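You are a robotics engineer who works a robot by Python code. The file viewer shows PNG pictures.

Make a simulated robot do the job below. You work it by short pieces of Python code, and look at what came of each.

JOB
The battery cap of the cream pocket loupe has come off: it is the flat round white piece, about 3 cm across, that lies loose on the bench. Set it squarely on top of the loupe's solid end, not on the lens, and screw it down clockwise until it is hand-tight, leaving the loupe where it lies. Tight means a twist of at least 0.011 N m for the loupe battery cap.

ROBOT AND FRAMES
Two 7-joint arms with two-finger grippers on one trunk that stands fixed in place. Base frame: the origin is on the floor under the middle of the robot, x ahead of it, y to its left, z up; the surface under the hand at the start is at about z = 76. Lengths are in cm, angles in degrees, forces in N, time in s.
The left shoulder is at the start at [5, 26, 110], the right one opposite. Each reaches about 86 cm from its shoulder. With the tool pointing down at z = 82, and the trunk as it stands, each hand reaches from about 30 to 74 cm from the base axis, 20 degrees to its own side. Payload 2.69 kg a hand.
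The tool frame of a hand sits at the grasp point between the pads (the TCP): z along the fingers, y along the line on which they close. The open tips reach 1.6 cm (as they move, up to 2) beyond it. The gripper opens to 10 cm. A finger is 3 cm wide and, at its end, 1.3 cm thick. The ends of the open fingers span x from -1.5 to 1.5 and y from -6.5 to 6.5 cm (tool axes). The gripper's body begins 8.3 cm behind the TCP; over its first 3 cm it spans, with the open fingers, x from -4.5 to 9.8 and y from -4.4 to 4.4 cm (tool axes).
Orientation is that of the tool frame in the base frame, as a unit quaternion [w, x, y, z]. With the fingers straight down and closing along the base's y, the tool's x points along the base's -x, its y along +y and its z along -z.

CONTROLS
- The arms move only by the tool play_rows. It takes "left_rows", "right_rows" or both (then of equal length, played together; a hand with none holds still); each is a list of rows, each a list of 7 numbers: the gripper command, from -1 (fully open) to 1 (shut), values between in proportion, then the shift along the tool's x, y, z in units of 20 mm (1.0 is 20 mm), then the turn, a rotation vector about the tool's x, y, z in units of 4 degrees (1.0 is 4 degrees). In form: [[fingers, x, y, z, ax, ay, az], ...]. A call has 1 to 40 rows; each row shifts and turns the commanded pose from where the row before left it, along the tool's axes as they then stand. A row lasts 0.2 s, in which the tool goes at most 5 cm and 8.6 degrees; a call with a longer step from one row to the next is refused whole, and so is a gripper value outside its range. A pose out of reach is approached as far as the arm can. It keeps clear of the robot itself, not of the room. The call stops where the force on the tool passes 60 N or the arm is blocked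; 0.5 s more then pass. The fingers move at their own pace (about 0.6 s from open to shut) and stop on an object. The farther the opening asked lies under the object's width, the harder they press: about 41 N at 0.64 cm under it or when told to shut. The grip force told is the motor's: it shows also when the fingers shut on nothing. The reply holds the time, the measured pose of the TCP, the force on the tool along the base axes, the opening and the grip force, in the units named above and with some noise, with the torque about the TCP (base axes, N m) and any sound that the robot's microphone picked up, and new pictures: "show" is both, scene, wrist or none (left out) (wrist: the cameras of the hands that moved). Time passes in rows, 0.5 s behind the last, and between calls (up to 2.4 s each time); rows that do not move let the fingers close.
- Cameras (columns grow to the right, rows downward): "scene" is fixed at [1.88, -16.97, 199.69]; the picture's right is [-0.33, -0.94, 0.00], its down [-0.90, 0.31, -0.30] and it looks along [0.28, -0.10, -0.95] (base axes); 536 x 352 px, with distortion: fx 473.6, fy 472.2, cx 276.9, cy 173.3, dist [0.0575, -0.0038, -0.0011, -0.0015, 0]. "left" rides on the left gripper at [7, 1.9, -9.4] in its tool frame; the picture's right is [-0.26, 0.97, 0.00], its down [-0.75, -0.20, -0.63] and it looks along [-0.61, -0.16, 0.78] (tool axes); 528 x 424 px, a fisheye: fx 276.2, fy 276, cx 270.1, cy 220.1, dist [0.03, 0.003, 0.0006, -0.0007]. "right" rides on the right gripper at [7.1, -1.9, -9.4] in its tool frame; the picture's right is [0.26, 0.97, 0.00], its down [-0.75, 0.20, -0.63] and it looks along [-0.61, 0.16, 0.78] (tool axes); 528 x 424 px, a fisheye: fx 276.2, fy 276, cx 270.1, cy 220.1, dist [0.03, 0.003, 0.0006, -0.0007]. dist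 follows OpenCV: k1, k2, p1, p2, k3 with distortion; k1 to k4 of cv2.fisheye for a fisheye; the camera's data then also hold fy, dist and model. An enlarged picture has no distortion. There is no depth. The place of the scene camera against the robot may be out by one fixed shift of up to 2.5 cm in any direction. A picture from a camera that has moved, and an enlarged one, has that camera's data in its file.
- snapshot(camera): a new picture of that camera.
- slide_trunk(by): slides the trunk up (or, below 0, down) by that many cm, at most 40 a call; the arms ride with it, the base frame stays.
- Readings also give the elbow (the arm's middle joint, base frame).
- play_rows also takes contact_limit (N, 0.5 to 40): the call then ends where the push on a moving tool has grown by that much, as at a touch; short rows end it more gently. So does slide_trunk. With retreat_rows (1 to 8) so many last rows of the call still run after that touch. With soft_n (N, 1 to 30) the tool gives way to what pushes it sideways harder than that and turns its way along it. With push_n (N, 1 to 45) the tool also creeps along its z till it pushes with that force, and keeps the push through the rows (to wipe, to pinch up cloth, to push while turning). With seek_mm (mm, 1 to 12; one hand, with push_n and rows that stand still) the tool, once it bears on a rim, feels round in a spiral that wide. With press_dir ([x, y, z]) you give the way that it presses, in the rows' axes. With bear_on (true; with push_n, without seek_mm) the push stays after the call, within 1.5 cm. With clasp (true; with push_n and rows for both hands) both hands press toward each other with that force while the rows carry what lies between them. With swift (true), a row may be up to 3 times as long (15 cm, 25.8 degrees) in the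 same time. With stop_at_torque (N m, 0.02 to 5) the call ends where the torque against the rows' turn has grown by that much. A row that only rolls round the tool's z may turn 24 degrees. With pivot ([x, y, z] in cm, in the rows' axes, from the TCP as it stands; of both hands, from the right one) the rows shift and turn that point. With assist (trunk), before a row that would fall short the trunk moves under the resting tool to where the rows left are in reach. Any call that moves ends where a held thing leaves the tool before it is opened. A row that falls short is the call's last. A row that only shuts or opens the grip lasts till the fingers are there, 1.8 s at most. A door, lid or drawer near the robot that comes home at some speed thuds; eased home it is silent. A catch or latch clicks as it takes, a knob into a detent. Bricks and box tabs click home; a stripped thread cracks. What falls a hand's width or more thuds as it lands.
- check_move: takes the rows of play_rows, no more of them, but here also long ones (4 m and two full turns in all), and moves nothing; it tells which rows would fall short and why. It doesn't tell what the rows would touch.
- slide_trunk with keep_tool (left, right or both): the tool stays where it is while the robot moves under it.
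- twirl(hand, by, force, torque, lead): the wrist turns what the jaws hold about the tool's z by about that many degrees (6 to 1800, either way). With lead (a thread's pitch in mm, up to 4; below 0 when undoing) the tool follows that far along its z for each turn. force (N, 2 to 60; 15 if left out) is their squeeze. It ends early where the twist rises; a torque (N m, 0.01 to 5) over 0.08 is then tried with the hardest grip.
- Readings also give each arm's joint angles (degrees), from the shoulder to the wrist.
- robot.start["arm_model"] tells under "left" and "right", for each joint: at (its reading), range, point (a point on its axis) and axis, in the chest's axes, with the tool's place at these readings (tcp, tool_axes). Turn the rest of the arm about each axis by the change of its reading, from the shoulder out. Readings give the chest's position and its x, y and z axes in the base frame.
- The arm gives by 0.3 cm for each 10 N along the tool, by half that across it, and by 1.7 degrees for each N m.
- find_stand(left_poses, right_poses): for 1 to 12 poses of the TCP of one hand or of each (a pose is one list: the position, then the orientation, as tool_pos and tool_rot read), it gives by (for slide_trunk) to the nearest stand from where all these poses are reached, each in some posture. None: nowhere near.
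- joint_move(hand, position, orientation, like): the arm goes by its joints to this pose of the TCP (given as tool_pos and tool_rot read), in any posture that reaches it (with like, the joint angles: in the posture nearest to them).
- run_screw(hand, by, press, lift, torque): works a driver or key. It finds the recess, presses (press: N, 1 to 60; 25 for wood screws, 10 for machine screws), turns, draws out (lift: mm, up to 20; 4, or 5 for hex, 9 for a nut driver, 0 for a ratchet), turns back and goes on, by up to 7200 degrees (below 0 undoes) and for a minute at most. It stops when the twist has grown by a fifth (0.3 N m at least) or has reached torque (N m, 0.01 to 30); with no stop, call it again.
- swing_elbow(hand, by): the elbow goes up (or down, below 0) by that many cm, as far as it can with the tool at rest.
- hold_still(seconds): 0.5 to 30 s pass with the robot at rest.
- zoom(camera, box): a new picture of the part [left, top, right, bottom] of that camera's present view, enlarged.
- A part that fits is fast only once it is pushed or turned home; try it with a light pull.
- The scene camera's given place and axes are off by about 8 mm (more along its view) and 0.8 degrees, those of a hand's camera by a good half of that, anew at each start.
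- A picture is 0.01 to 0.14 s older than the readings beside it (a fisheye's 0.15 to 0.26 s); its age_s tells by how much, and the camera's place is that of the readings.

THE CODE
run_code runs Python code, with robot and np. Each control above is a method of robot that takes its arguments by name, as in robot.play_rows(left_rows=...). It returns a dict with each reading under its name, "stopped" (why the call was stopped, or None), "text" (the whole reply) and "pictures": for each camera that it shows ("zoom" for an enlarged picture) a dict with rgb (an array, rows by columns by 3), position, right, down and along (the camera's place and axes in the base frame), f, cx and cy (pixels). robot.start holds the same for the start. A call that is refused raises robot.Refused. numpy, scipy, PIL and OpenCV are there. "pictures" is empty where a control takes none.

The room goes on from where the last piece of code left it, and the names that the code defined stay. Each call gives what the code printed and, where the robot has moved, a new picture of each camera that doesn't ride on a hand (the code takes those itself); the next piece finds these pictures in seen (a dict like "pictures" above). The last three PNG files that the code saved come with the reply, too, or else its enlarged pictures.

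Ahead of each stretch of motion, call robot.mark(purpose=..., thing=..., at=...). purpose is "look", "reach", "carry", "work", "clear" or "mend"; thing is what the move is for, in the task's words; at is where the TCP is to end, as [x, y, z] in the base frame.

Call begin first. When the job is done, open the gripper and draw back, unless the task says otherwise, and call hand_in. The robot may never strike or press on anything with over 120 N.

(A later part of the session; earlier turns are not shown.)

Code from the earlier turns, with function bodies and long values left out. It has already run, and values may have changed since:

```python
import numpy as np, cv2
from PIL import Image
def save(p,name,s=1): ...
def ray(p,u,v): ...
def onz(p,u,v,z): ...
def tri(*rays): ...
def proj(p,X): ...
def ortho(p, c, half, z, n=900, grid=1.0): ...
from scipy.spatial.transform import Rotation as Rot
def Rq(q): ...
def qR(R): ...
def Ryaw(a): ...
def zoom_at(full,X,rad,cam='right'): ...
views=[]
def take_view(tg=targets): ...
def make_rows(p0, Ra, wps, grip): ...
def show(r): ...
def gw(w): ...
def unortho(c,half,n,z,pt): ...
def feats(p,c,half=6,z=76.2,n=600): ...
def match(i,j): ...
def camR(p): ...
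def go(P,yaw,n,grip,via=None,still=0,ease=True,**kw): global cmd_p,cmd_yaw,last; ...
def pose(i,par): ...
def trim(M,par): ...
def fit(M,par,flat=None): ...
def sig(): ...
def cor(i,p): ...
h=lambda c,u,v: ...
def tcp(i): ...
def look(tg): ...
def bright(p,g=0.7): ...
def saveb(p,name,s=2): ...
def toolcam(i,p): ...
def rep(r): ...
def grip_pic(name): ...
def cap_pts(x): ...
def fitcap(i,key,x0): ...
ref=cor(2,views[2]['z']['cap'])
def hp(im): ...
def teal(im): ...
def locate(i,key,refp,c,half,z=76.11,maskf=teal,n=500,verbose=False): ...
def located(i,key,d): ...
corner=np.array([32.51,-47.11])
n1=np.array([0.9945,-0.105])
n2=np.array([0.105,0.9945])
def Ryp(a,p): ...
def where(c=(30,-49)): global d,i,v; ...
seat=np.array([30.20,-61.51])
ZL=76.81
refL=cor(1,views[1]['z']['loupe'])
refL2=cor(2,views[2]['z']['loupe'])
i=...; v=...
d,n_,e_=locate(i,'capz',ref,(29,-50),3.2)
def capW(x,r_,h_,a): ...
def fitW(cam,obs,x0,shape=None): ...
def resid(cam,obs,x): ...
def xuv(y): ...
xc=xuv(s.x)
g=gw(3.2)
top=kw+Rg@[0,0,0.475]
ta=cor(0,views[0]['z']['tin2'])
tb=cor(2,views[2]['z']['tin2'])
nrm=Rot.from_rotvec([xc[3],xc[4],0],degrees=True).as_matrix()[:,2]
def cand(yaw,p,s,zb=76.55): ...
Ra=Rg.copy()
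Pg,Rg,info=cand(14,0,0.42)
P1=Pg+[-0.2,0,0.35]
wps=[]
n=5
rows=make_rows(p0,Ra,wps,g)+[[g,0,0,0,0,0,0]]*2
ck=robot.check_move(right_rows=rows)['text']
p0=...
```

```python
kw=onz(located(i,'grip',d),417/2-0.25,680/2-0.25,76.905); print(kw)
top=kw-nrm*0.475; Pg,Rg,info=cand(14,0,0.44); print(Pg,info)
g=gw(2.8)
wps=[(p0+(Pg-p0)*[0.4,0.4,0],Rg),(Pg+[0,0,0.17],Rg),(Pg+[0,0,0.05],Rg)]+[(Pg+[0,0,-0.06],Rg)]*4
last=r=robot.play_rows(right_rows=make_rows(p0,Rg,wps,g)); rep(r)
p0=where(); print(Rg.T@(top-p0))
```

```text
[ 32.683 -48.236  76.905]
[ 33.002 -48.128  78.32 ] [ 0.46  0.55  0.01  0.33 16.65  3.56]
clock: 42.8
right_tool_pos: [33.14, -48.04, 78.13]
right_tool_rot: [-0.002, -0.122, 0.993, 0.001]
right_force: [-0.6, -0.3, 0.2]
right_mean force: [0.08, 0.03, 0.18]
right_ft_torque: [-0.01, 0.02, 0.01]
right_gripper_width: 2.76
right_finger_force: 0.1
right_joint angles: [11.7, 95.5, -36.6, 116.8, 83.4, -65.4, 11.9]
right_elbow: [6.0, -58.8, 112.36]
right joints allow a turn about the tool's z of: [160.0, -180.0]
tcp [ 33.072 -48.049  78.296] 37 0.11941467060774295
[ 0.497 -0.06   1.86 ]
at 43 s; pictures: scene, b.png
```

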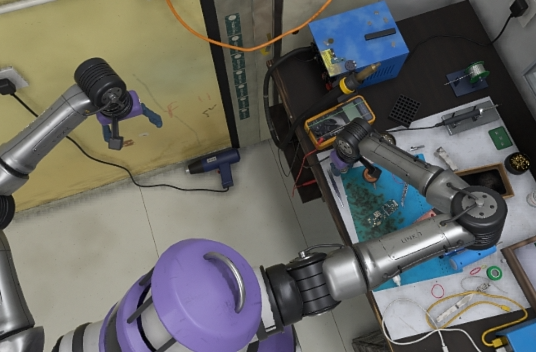

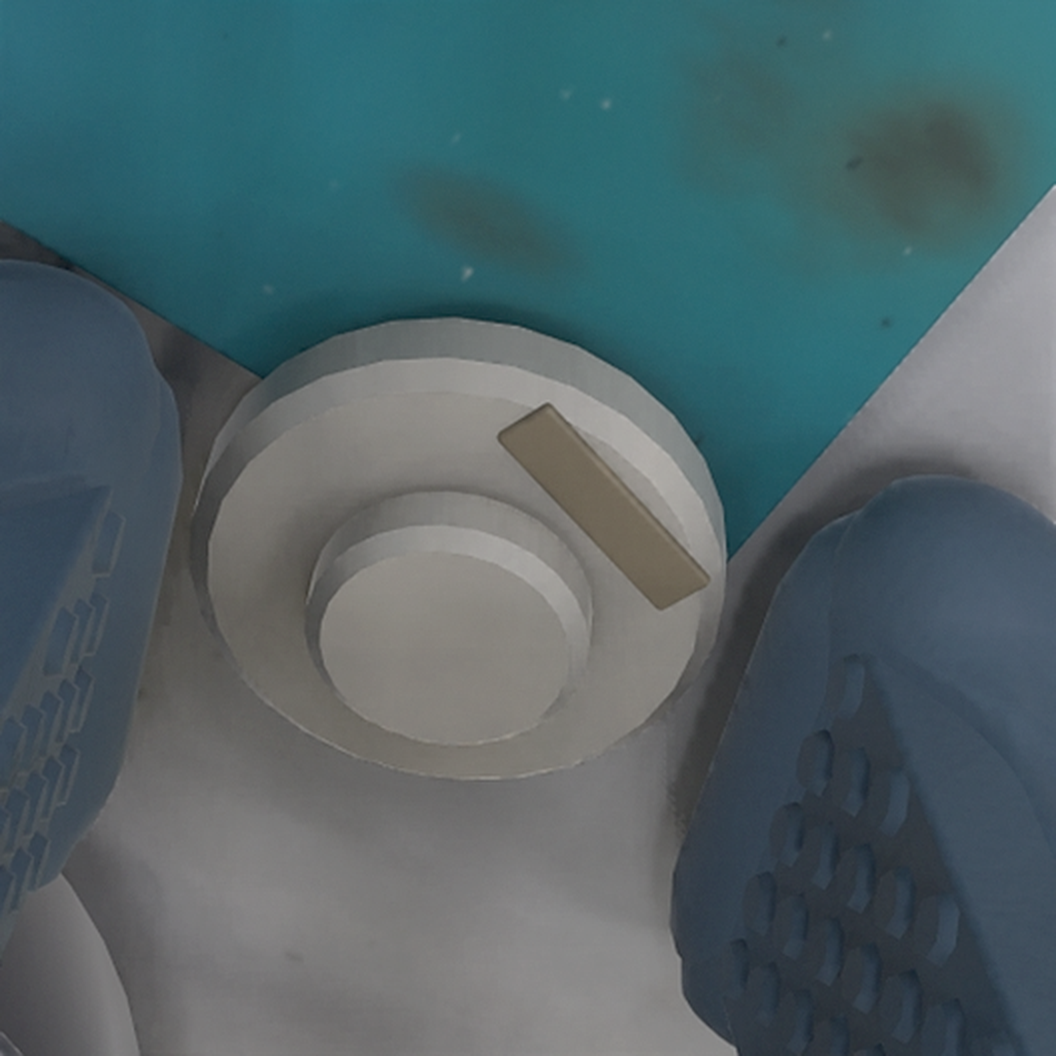

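```python
g=gw(2.12)
last=r=robot.play_rows(right_rows=[[gw(2.8),0,-0.025,0.04,0,0,0],[gw(2.45),0,0,0.005,0,0,0]]+[[g,0,0,0,0,0,0]]*3); rep(r)
grip_pic('a.png')
if 2.3<r['right_gripper_width']<2.56 and r['right_finger_force']>5:
    robot.mark(purpose='carry',thing='loupe battery cap',at=[30.3,-61.5,79.1])
    last=r=robot.play_rows(right_rows=[[g,0,0,-z/2,0,0,0] for z in (0.12,0.22,0.2,0.06,0,0)]); rep(r)
p0=where()
```

```text
clock: 44.0
right_tool_pos: [33.09, -48.16, 78.37]
right_tool_rot: [-0.002, -0.122, 0.993, 0.001]
right_force: [-0.3, 1.0, -0.5]
right_mean force: [-0.21, 0.39, 0.8]
right_ft_torque: [0.0, -0.01, 0.01]
right_gripper_width: 2.43
right_finger_force: 13.6
right_joint angles: [11.6, 95.7, -36.8, 116.7, 83.6, -65.2, 11.7]
right_elbow: [5.92, -59.23, 112.51]
right joints allow a turn about the tool's z of: [160.0, -180.0]
clock: 45.3
right_tool_pos: [33.0, -48.25, 78.7]
right_tool_rot: [-0.002, -0.122, 0.993, 0.001]
right_force: [0.6, 0.3, 0.4]
right_mean force: [-0.06, 0.12, -0.56]
right_ft_torque: [-0.03, 0.0, 0.02]
right_gripper_width: 2.43
right_finger_force: 14.0
right_joint angles: [11.9, 96.3, -36.5, 117.0, 84.3, -65.4, 11.6]
right_elbow: [6.34, -58.75, 112.83]
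right joints allow a turn about the tool's z of: [160.0, -180.0]
tcp [ 33.049 -48.164  78.804] 38 0.1733724517961335
at 45 s; pictures: scene, a.png, b.png
```

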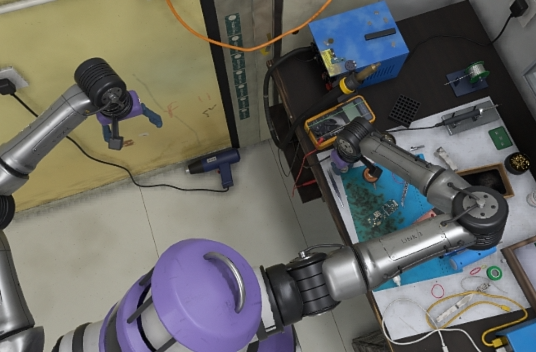

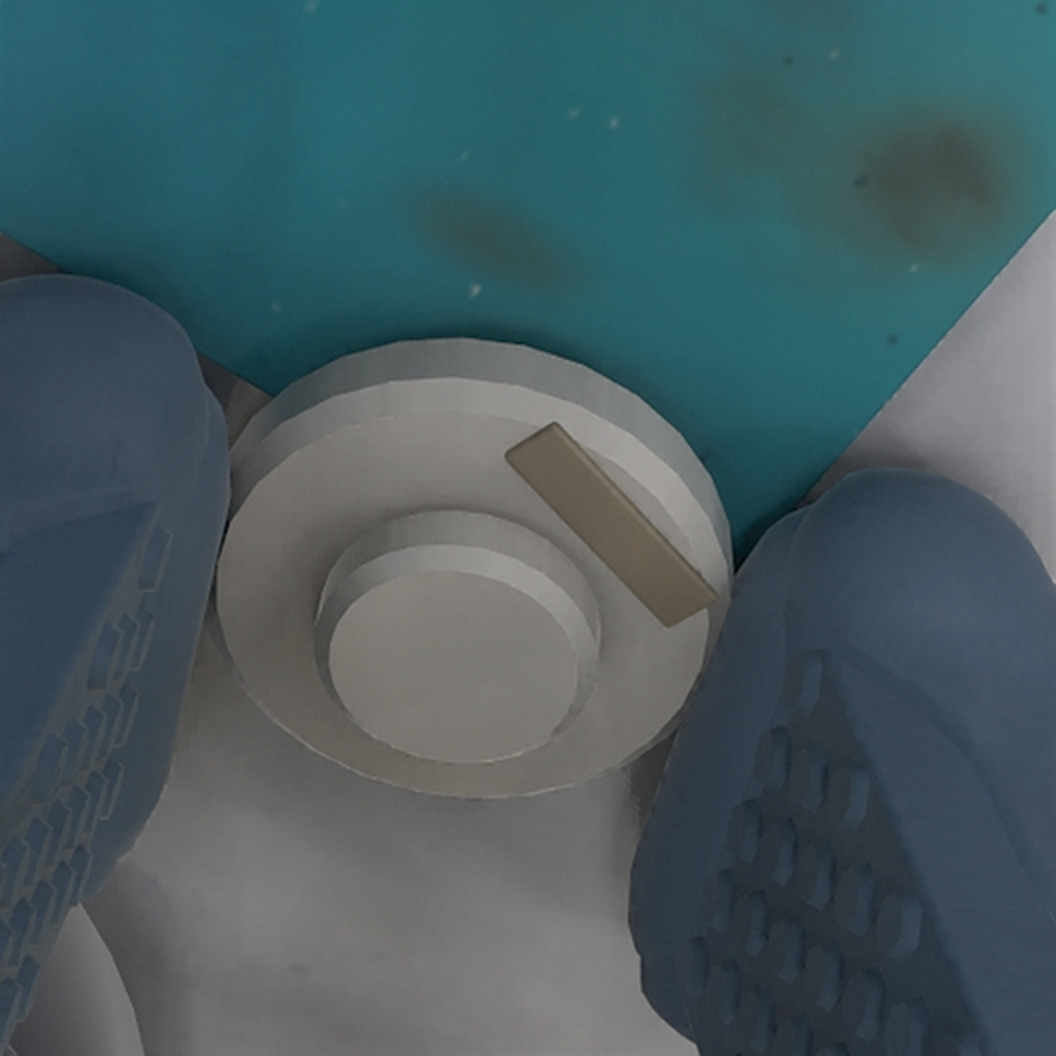

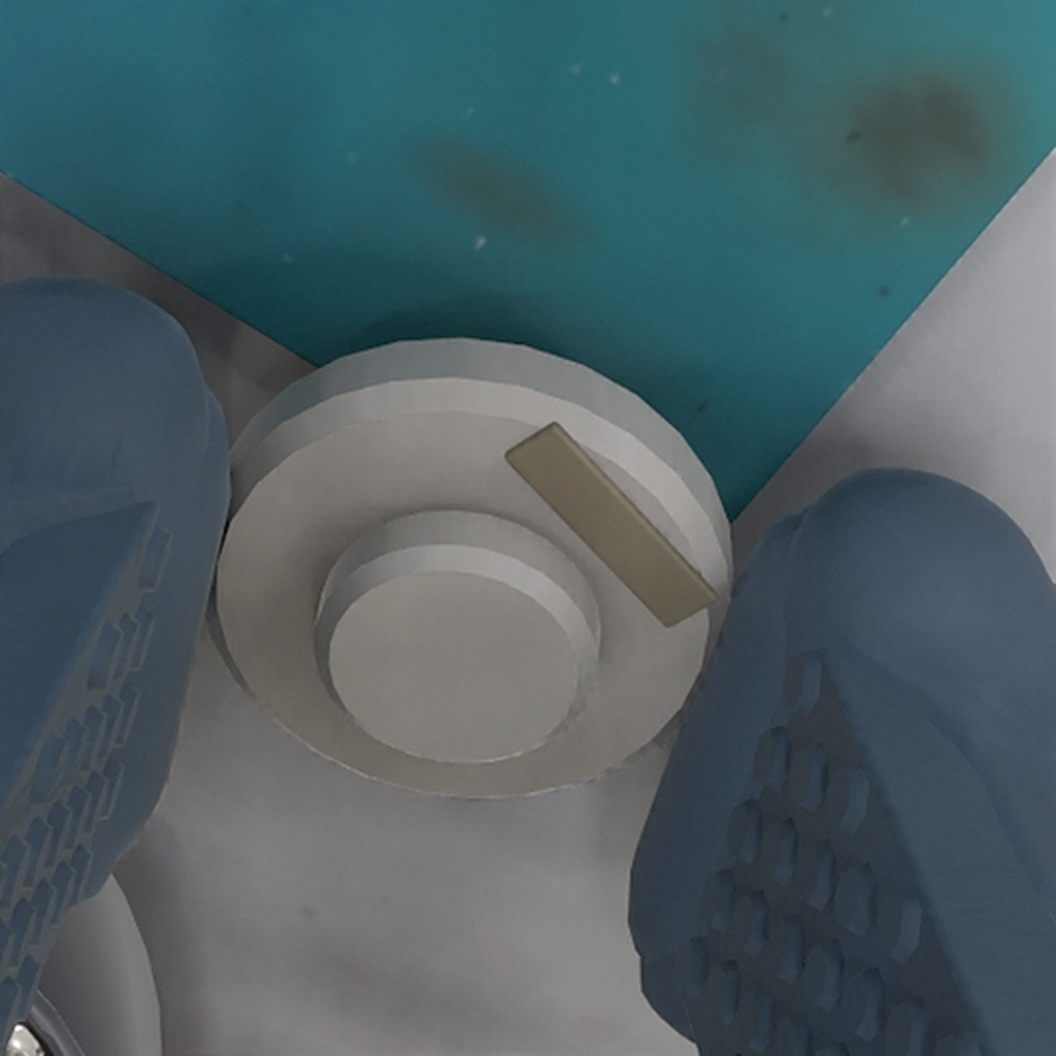

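```python
q=toolcam(i,v['z']['grip']); nt=Rg.T@nrm
kt=onz(q,454/2-0.25,666/2-0.25,1.79-0.47); ct=kt-nt*0.475; print(ct,nt)
ax=np.cross(nrm,[0,0,1]); Rlev=Rot.from_rotvec(ax/np.linalg.norm(ax)*np.arccos(nrm[2])).as_matrix()
Rs=Rot.from_euler('z',3,degrees=True).as_matrix()@Rlev@Rg
Ps=np.array([*seat,ZL+0.365])-Rs@ct; print(Ps)
ua=np.array([0.930,0.368]);ub=np.array([-0.368,0.930])
for w in (2.45,3.0):
  for sy in(-1,1):
    for sx in (0.85,-0.85):
        b=Ps+Rs@[sx,sy*(w/2+0.685),1.75]; print(w,sy,sx,round((b[:2]-seat)@ua,2),round((b[:2]-seat)@ub,2),round(b[2]-ZL,2),'tin',round(np.hypot(b[0]-35.83,b[1]+61.6)-3.14-0.65,2))
P1=Ps+[0,0,0.9]; wps=[];n=15
rv=Rot.from_matrix(Rs@Rg.T).as_rotvec()
for s_ in np.linspace(0,1,n+1)[1:]:
    u=max(0,(s_-0.08)/0.92); t=3*u*u-2*u**3
    qq=p0+(P1-p0)*t; qq[0]=p0[0]+(P1[0]-p0[0])*(1-(1-s_)**2); qq[2]=p0[2]+(P1[2]-p0[2])*min(1,s_*3.5)+0.8*np.sin(np.pi*s_)
    wps.append((qq,Rot.from_rotvec(rv*t).as_matrix()@Rg))
rows=make_rows(p0,Rg,wps,g)+[[g,0,0,0,0,0,0]]*2
ck=robot.check_move(right_rows=rows)['text']; print(ck)
if ck.startswith('every'):
    robot.mark(purpose='carry',thing='loupe battery cap',at=[float(x) for x in Ps])
    last=r=robot.play_rows(right_rows=rows); rep(r)
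    v=look({'lz':((28.5,-61.5,76.5),5.0)}); saveb(v['z']['lz'],'a.png')
    v['z']['grip']=grip_pic('b.png'); i=len(views)-1
    print(tcp(i),P1)
```

```text
[0.466 0.018 1.788] [-0.157 -0.057 -0.986]
[ 30.346 -61.375  79.012]
2.45 -1 0.85 -0.55 -1.89 0.45 tin 1.97
2.45 -1 -0.85 1.13 -2.01 0.72 tin 0.29
2.45 1 0.85 -0.22 1.91 0.23 tin 2.99
2.45 1 -0.85 1.45 1.79 0.5 tin 1.65
3.0 -1 0.85 -0.57 -2.16 0.47 tin 1.98
3.0 -1 -0.85 1.1 -2.29 0.74 tin 0.31
3.0 1 0.85 -0.2 2.19 0.22 tin 3.14
3.0 1 -0.85 1.47 2.06 0.49 tin 1.84
every row is in reach
clock: 48.9
right_tool_pos: [30.44, -61.16, 79.76]
right_tool_rot: [0.08, -0.148, 0.986, -0.015]
right_force: [0.9, 0.3, 0.4]
right_mean force: [-0.15, -0.15, 0.35]
right_ft_torque: [0.02, 0.0, -0.04]
right_gripper_width: 2.43
right_finger_force: 14.3
right_joint angles: [19.7, 111.4, -58.6, 105.1, 104.3, -40.8, -21.8]
right_elbow: [2.33, -57.17, 120.27]
right joints allow a turn about the tool's z of: [230.0, -150.0]
[ 30.448 -61.176  79.864] [ 30.346 -61.375  79.912]
at 49 s; pictures: scene, a.png, b.png
```

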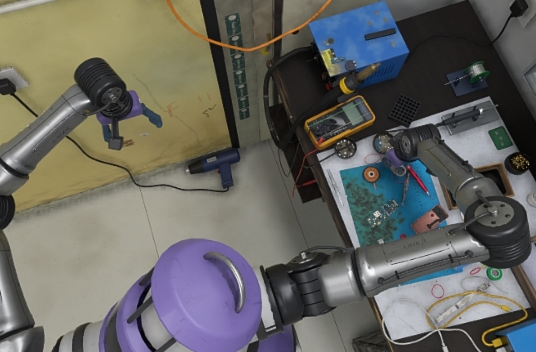

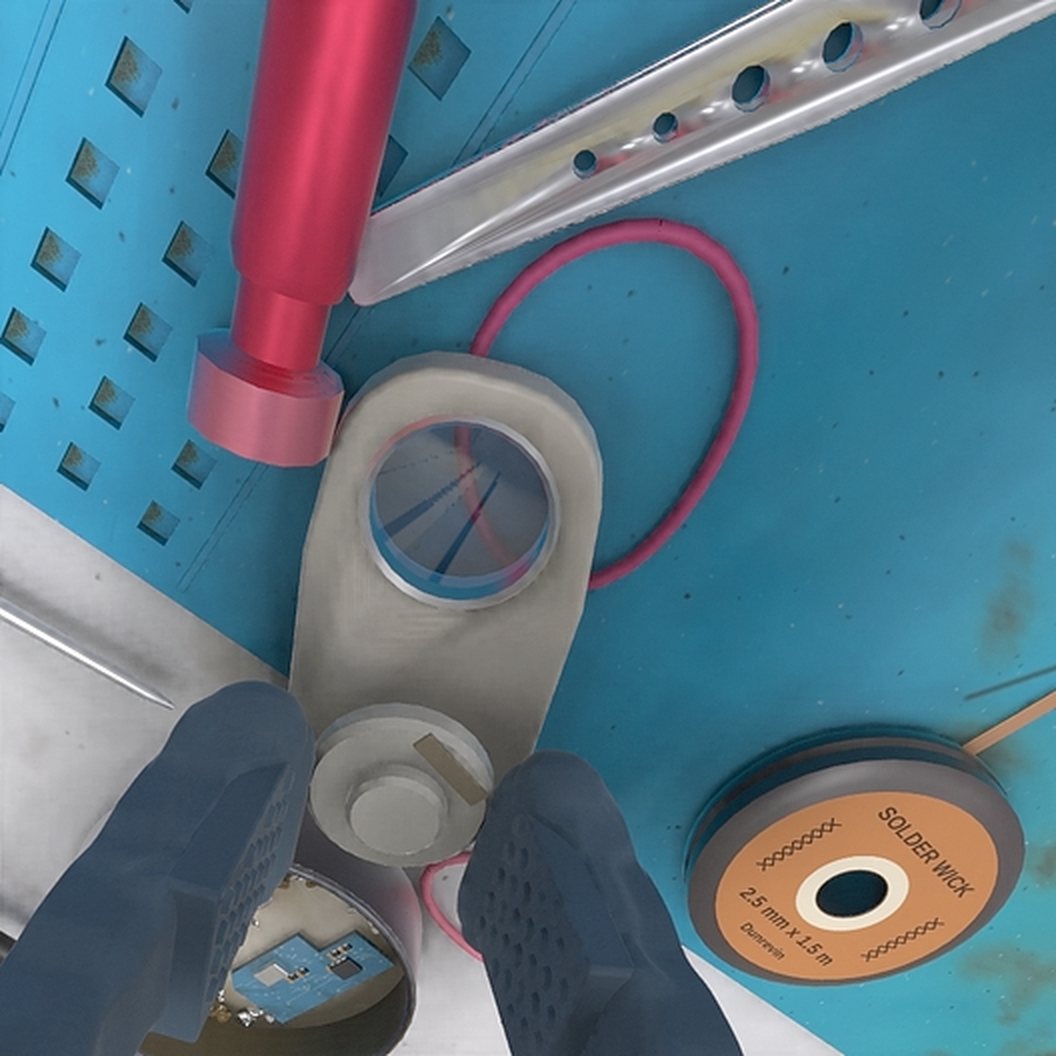

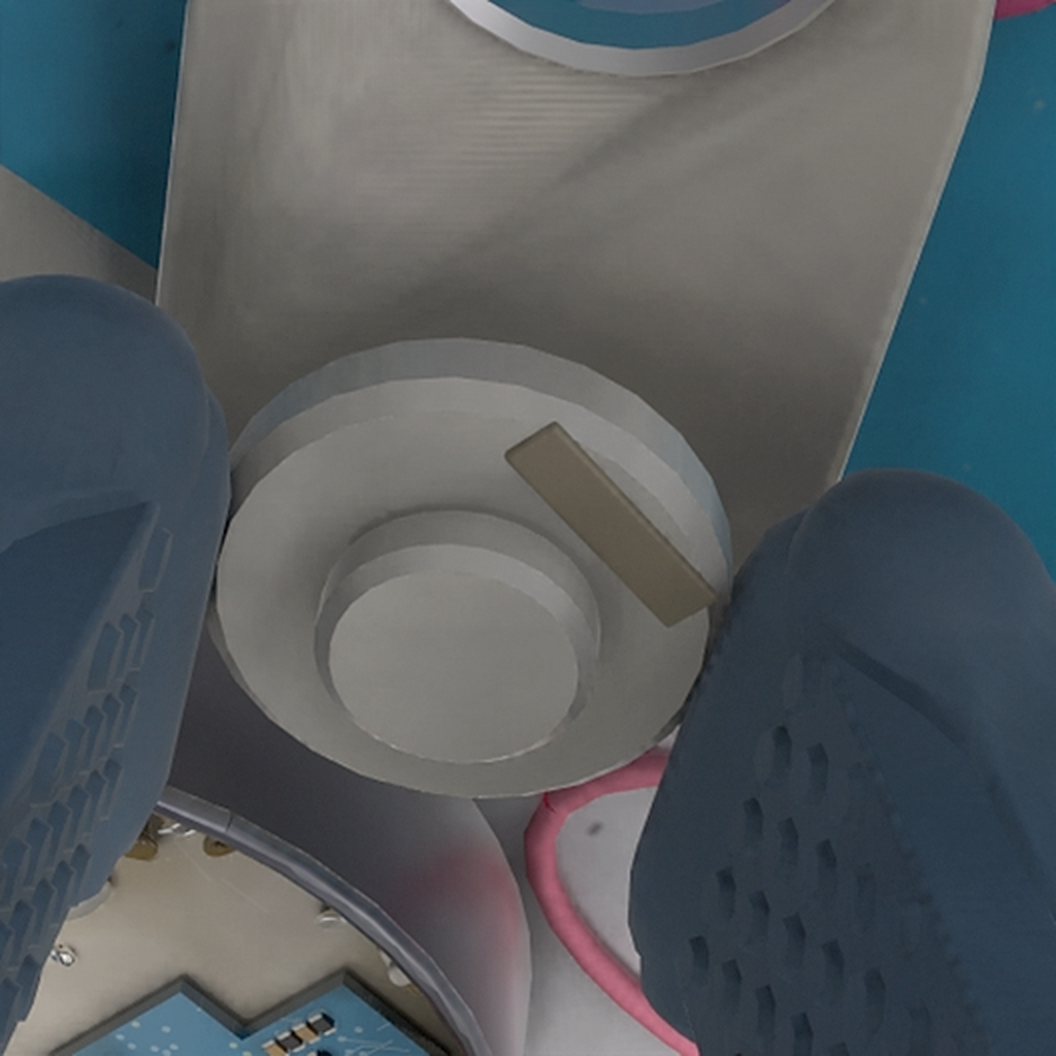

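```python
def blue(im):
    im=im.astype(float); return (im[...,2]>1.35*im[...,0])&(im[...,1]>1.2*im[...,0])&(im[...,1]>35)
for rf,c in ((refL,(27,-60.5)),(refL2,(27,-61.5))):
    d,n_,e_=locate(i,'lz',rf,c,5,maskf=blue,n=700); print(tcp(i)+d,n_,e_, 'lens',onz(located(i,'lz',d),464/2-0.25,512/2-0.25,76.82))
print('lens ref',onz(refL,596/2-.25,290/2-.25,76.82))
o1=ortho(refL,(29,-62),4,76.81,801,grid=0.5); o2=ortho(located(i,'lz',d),(29,-62),4,76.81,801,grid=0.5)
Image.fromarray(np.hstack([o1,o2])).save('a.png')
j=17; dj,_,_=locate(j,'capz',ref,(29,-50),3.2)
Image.fromarray(ortho(located(j,'lz',dj),(29,-62),4,76.81,801,grid=0.5)).save('b.png')
```

```text
[ 30.397 -61.356  79.962] 23 0.16920136284690657 lens [ 27.104 -62.678  76.82 ]
[ 30.409 -61.333  79.921] 8 0.9556740139716985 lens [ 27.1   -62.663  76.82 ]
lens ref [ 27.121 -62.756  76.82 ]
at 49 s; pictures: a.png, b.png
```

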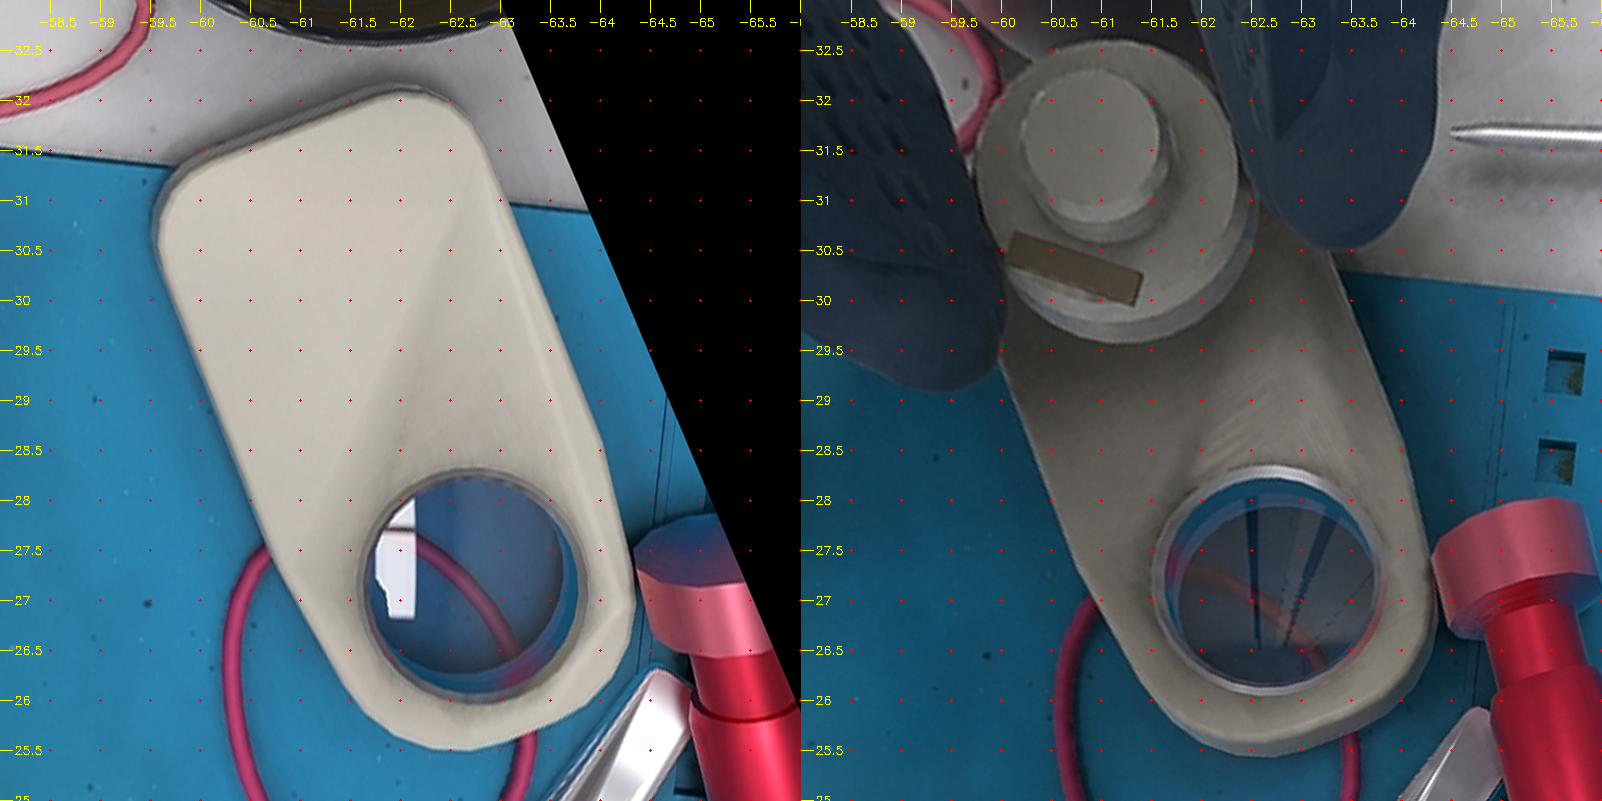

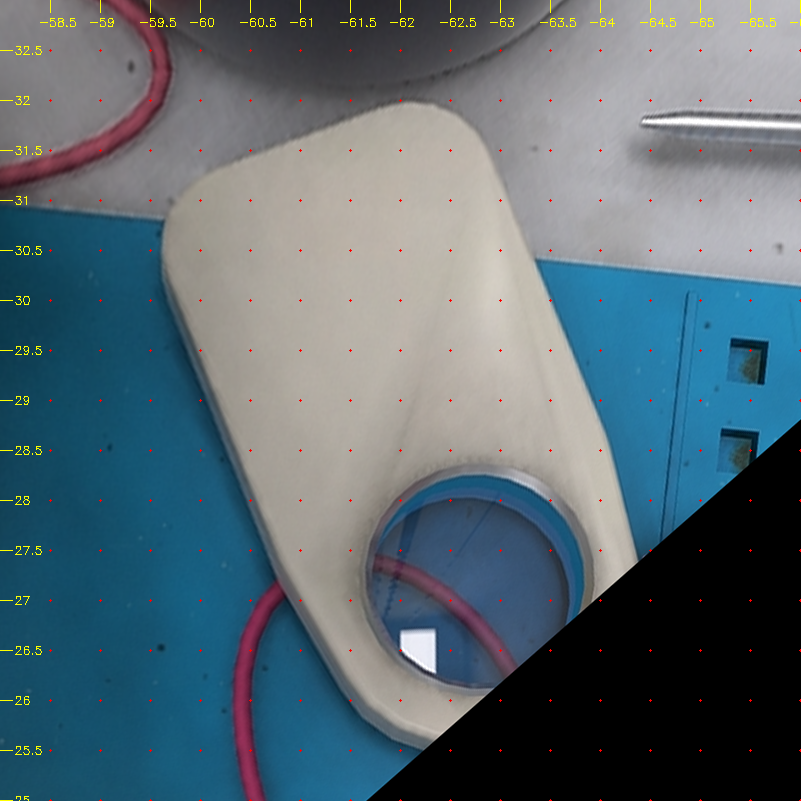

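```python
def whereL(show_grip=True):
    global v,i,d
    v=look({'lz':((28.5,-61.5,76.5),5.0)}); saveb(v['z']['lz'],'a.png')
    v['z']['grip']=grip_pic('b.png'); i=len(views)-1
    try:
        d,n_,e_=locate(i,'lz',refL,(27,-60.5),5,maskf=blue,n=700); print('tcp',tcp(i)+d,n_,e_)
    except Exception as ex:
        print('no fix',ex); d=np.zeros(3)
    return tcp(i)+d
d,_,_=locate(i,'lz',refL,(27,-60.5),5,maskf=blue,n=700); p0=tcp(i)+d
Ra=Rs.copy(); Rs=Ryp(18,7.5); Ps=np.array([*seat,ZL+0.365])-Rs@ct
print(np.degrees(np.arccos((Rs@nt)[2])),[np.round([((b:=Ps+Rs@[sx,sy*1.91,1.75])[:2]-seat)@ub,b[2]-ZL,np.hypot(b[0]-35.83,b[1]+61.6)-3.79],2) for sx in(.85,-.85) for sy in(-1,1)])
Rm=Rot.from_rotvec(Rot.from_matrix(Rs@Ra.T).as_rotvec()*0.5).as_matrix()@Ra
wps=[((p0+Ps+[0,0,0.6])/2,Rm)]+[(Ps+[0,0,z],Rs) for z in (0.6,0.45,0.36,0.29,0.23,0.18,0.13,0.08,0.04,0.0)]
last=r=robot.play_rows(right_rows=make_rows(p0,Ra,wps,g),contact_limit=2.0); rep(r)
p0=whereL(); print('cap bottom',p0+Rs@ct-[0,0,0.365])
```

```text
3.6398424824445135 [array([-1.9 ,  0.35,  1.92]), array([1.91, 0.35, 3.03]), array([-2.01,  0.57,  0.24]), array([1.81, 0.57, 1.69])]
clock: 51.0
right_tool_pos: [30.46, -61.54, 79.2]
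right_tool_rot: [0.064, -0.155, 0.986, 0.012]
right_force: [0.3, -0.8, 0.9]
right_ft_torque: [0.0, 0.01, 0.0]
right_gripper_width: 2.43
right_finger_force: 14.4
right_joint angles: [20.3, 109.0, -58.2, 101.5, 108.1, -45.0, -26.9]
right_elbow: [2.85, -57.68, 119.06]
right joints allow a turn about the tool's z of: [230.0, -140.0]
stopped in row 8 (right hand): the force on the tool changed by as much as was asked; the commanded pose now lies on the row's line, as far along as the tool got
tcp [ 30.469 -61.519  79.268] 25 0.21776740501685304
cap bottom [ 30.246 -61.572  77.069]
at 51 s; pictures: scene, a.png, b.png
```

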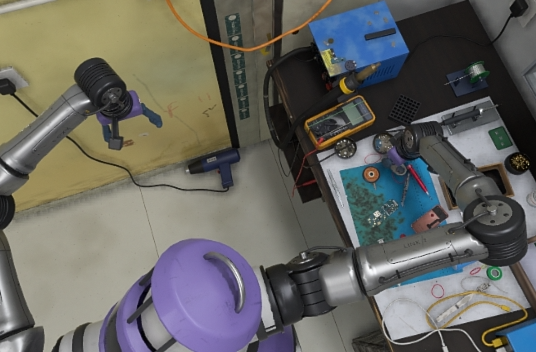

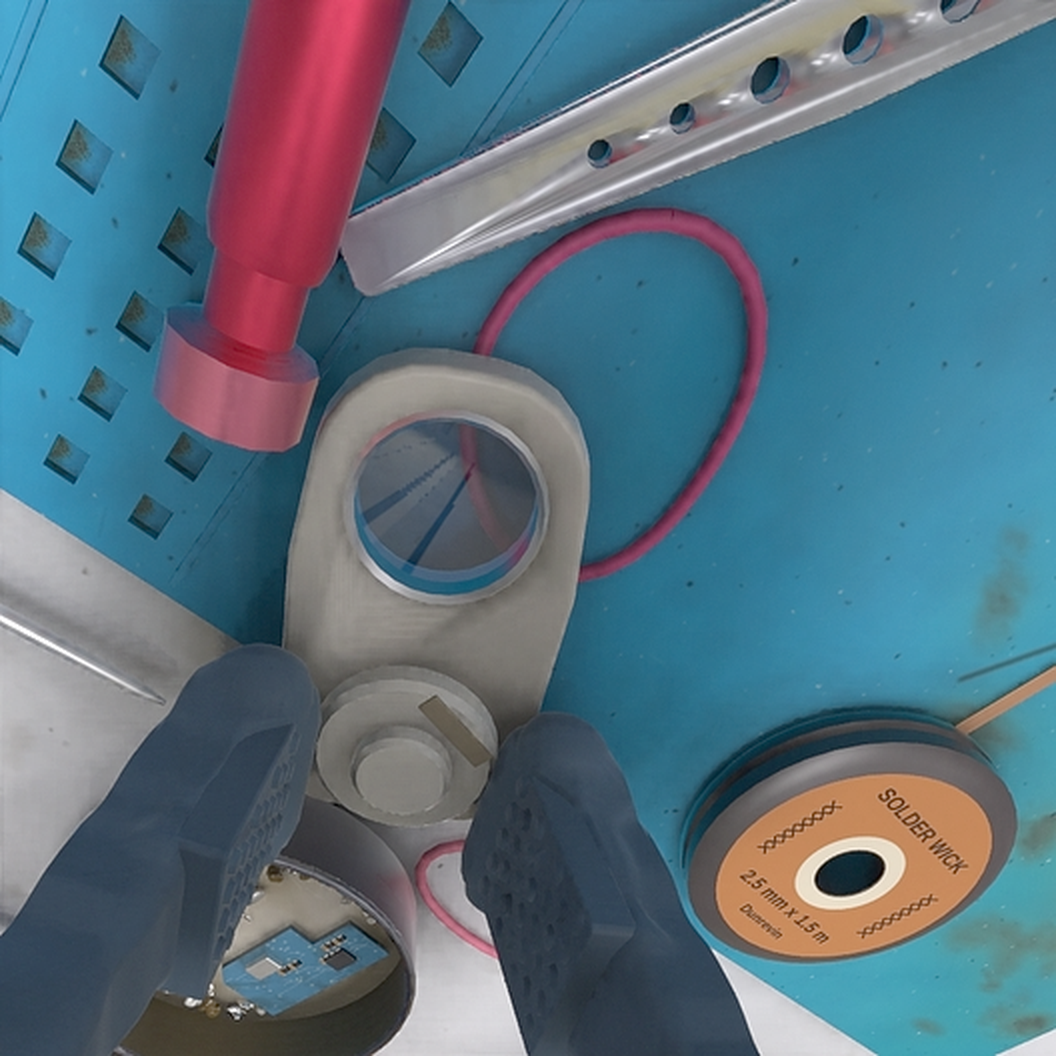

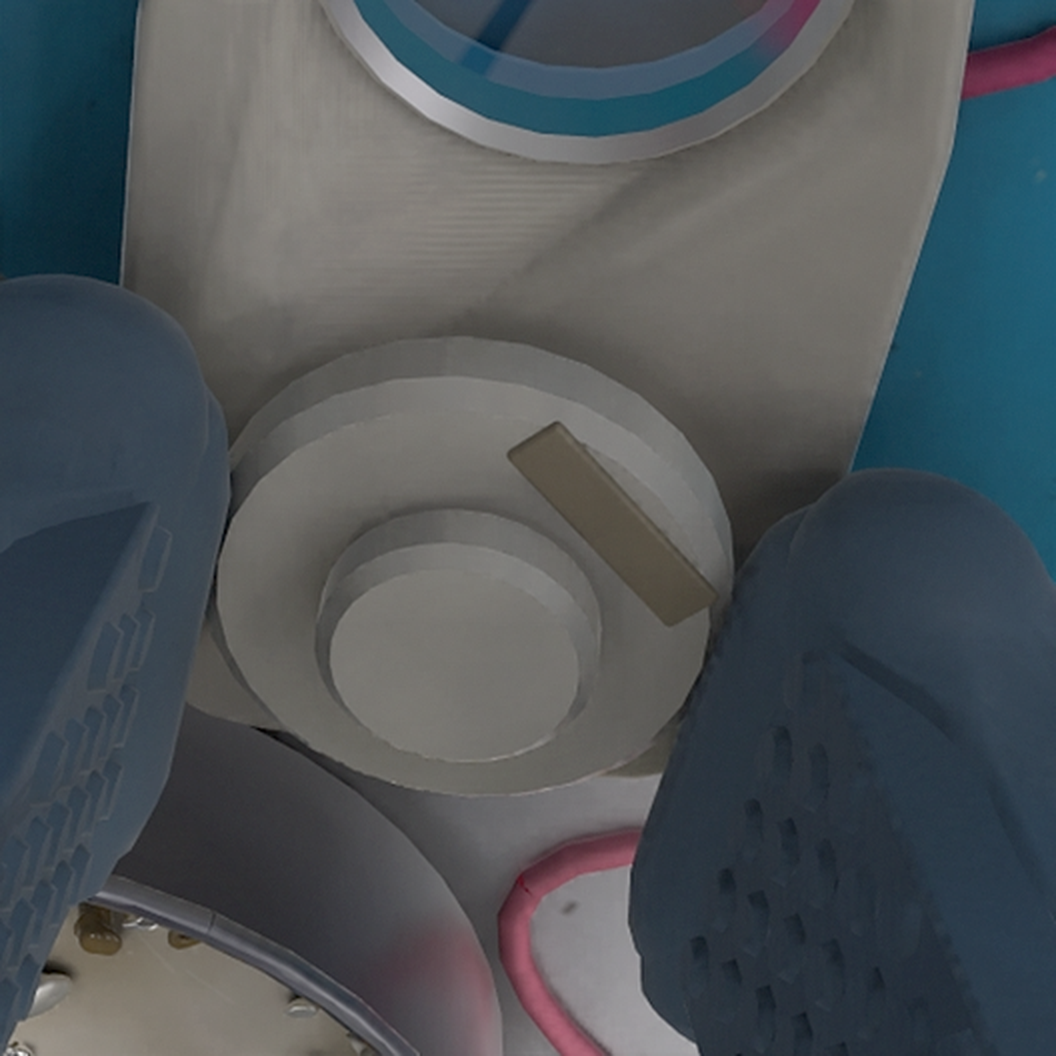

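```python
g=gw(2.9)
dt=Rs.T@np.array([-0.04,0.05,0.04])/2
last=r=robot.play_rows(right_rows=[[gw(2.12),*dt,0,0,0]]+[[g,0,0,0,0,0,0]]*3); rep(r)
p0=whereL()
```

```text
clock: 52.3
right_tool_pos: [30.28, -61.31, 79.07]
right_tool_rot: [0.065, -0.155, 0.986, 0.011]
right_force: [0.2, 0.7, -0.1]
right_mean force: [0.15, 0.17, 0.06]
right_ft_torque: [-0.02, 0.03, 0.02]
right_gripper_width: 2.93
right_finger_force: 0.0
right_joint angles: [20.4, 109.2, -58.4, 101.8, 108.2, -44.7, -26.9]
right_elbow: [2.75, -57.58, 118.98]
right joints allow a turn about the tool's z of: [230.0, -140.0]
tcp [ 30.375 -61.51   79.27 ] 35 0.08623810917561087
at 52 s; pictures: scene, a.png, b.png
```

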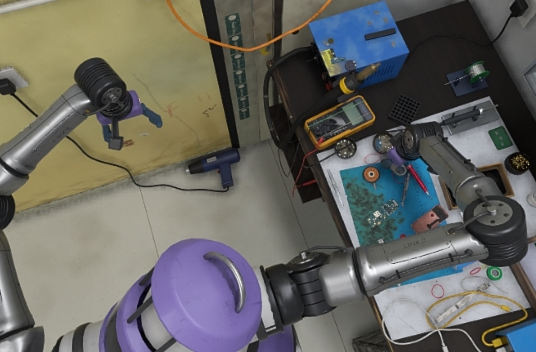

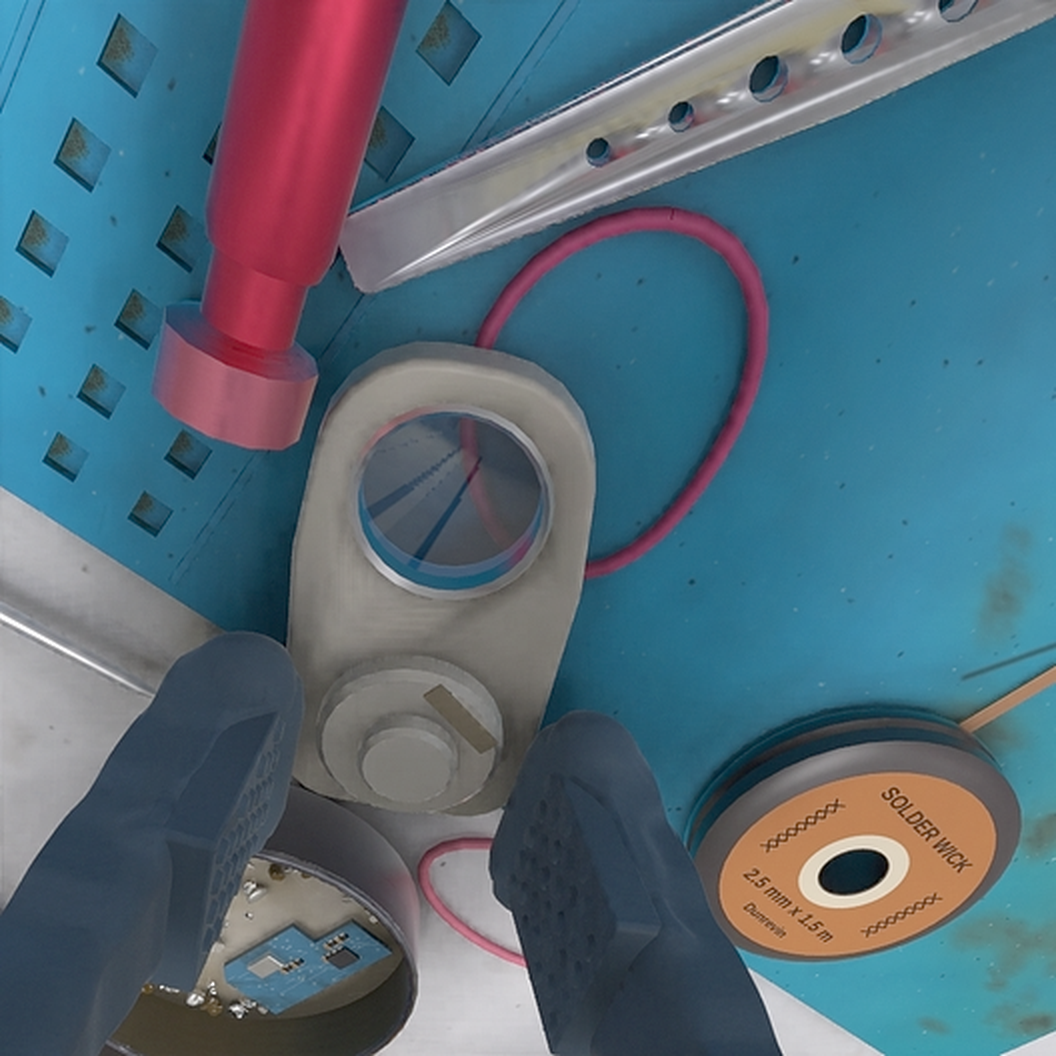

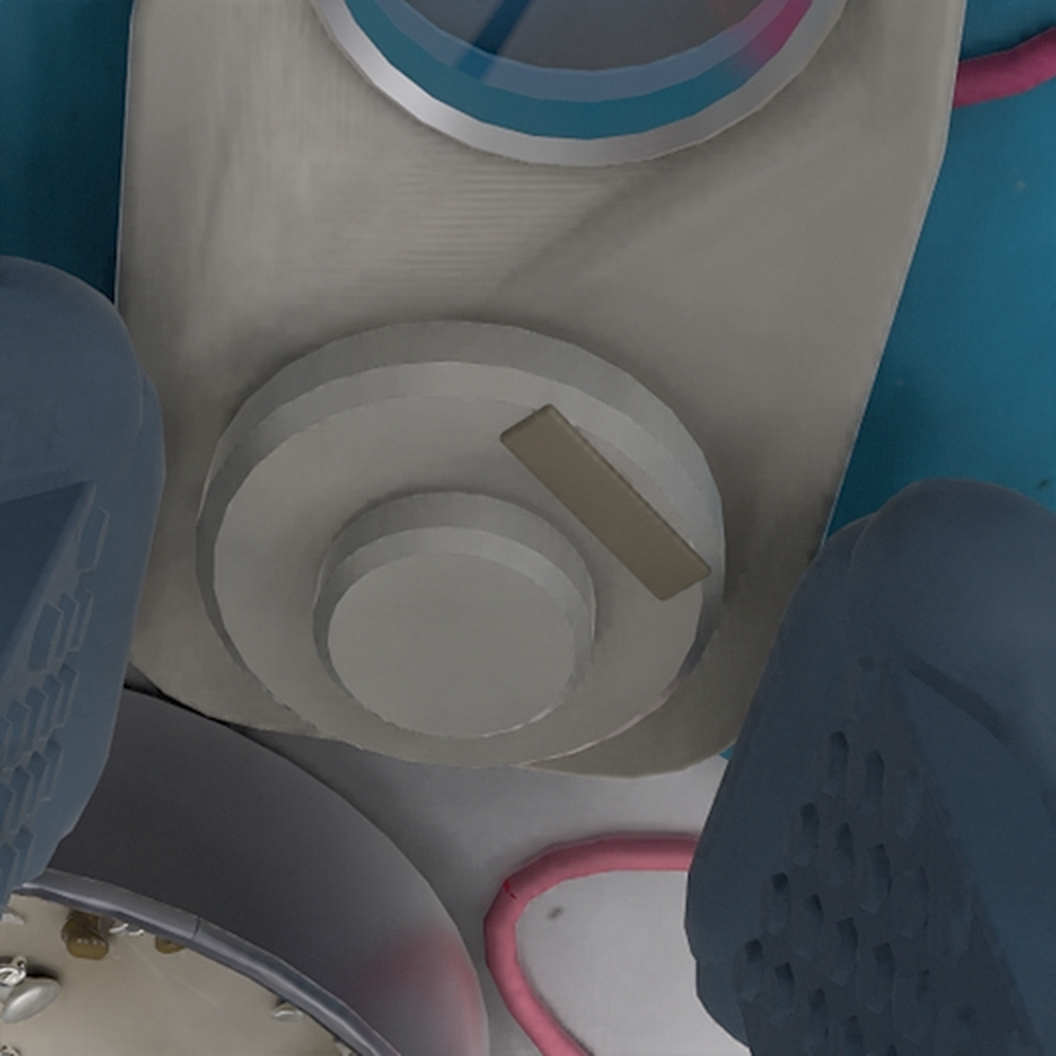

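```python
iA=i; dA=d.copy(); lcA=located(i,'grip',d); rayA=h(lcA,451,644)
for z in (77.65,77.75,77.85): print(onz(lcA,451/2-.25,644/2-.25,z))
cc=onz(lcA,451/2-.25,644/2-.25,77.75)
P1=np.array([cc[0],cc[1],80.25]); Ra=Rs.copy()
wps=[(p0+[0,0,0.4],Ra)];n=20
for s_ in np.linspace(0,1,n+1)[1:]:
    t=0.65*s_+0.35*(3*s_*s_-2*s_**3); R=Ryp(18+142*t,7.5*max(0,1-2.5*t))
    a=wps[0][0]+Ra@[0,0,1.75]; b=P1-[0,0,1.75]
    qq=a+(b-a)*min(1,2.5*t)-R@[0,0,1.75]+[0,0,0.35*np.sin(np.pi*s_)]
    wps.append((qq,R))
g=gw(1.72)
rows=make_rows(p0,Ra,wps,[gw(2.9)]*9+[g]*12)+[[g,0,0,0,0,0,0]]*2
print(max(np.linalg.norm(rw[4:])*4 for rw in rows))
ck=robot.check_move(right_rows=rows)['text']; print(ck)
if ck.startswith('every'):
    robot.mark(purpose='reach',thing='loupe battery cap',at=[float(cc[0]),float(cc[1]),79.65])
    last=r=robot.play_rows(right_rows=rows); rep(r)
    BOX=[222,135,322,235]
    p0=whereL(); print(P1)
```

```text
[ 30.233 -61.561  77.65 ]
[ 30.16  -61.602  77.75 ]
[ 30.086 -61.643  77.85 ]
8.33007500000001
every row is in reach
clock: 57.0
right_tool_pos: [30.15, -61.56, 80.24]
right_tool_rot: [-0.001, 0.985, -0.172, -0.001]
right_force: [0.2, -0.2, 0.2]
right_mean force: [-0.08, -0.31, -0.56]
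right_ft_torque: [-0.01, 0.03, 0.03]
right_gripper_width: 1.71
right_finger_force: 0.1
right_joint angles: [26.5, 105.5, -57.2, 100.7, 100.0, -58.9, -163.0]
right_elbow: [2.66, -58.19, 116.99]
right joints allow a turn about the tool's z of: [360.0, -10.0]
tcp [ 30.233 -61.52   80.25 ] 18 0.3822161946519604
[ 30.16  -61.602  80.25 ]
at 57 s; pictures: scene, a.png, b.png
```

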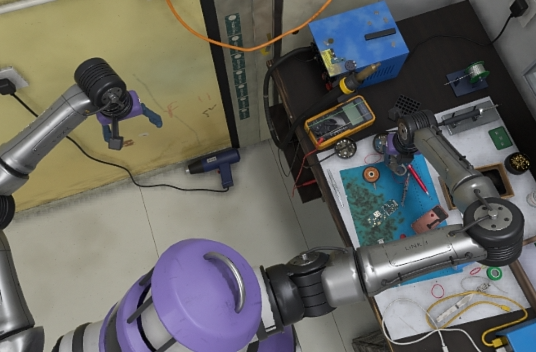

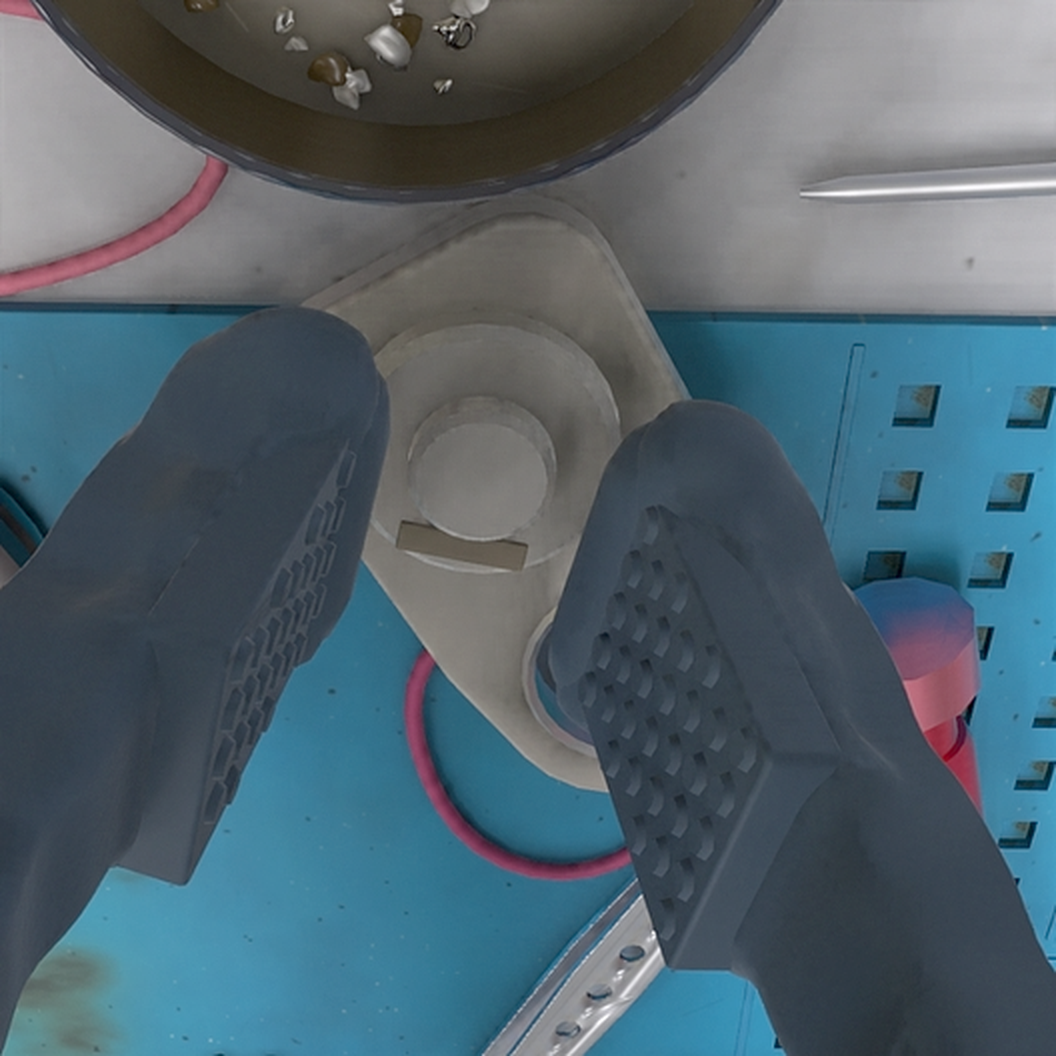

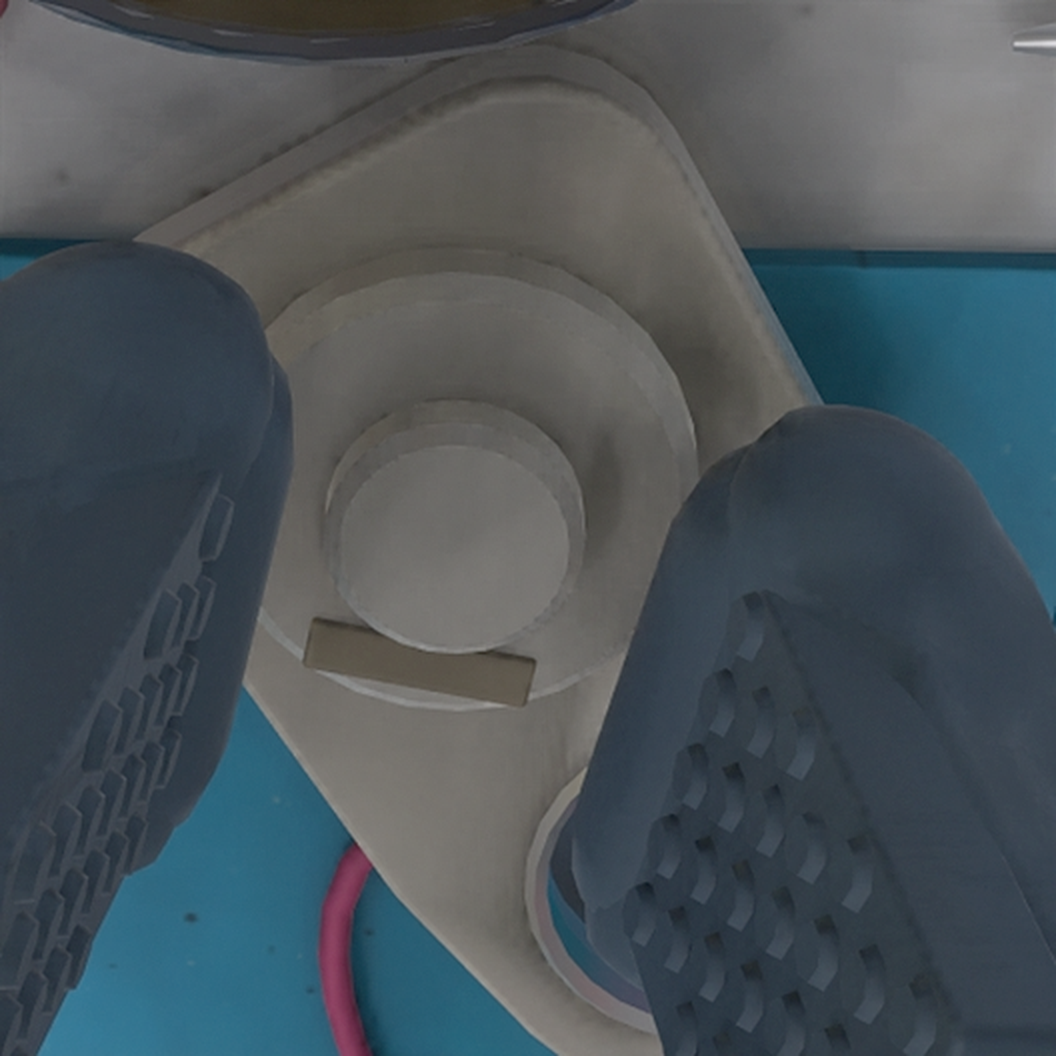

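```python
lcB=located(i,'grip',d)
K,e_=tri(rayA,h(lcB,455,547)); print('knob',K,e_)
print('label',tri(h(lcA,548,405),h(lcB,526,706)),tri(h(lcA,711,572),h(lcB,303,666)))
Image.fromarray(np.hstack([ortho(located(iA,'lz',dA),(29.5,-62),4,76.81,801,grid=0.5),ortho(located(i,'lz',d),(29.5,-62),4,76.81,801,grid=0.5)])).save('a.png')
print('tin edge',onz(located(i,'lz',d),395/2,203/2,77.6))
```

```text
knob [ 30.207 -61.569  77.685] [0.01, 0.01]
label (array([ 29.015, -61.826,  77.403]), [0.0, 0.0]) (array([ 29.371, -60.681,  77.4  ]), [0.01, 0.01])
tin edge [ 32.728 -61.129  77.6  ]
at 57 s; pictures: a.png
```

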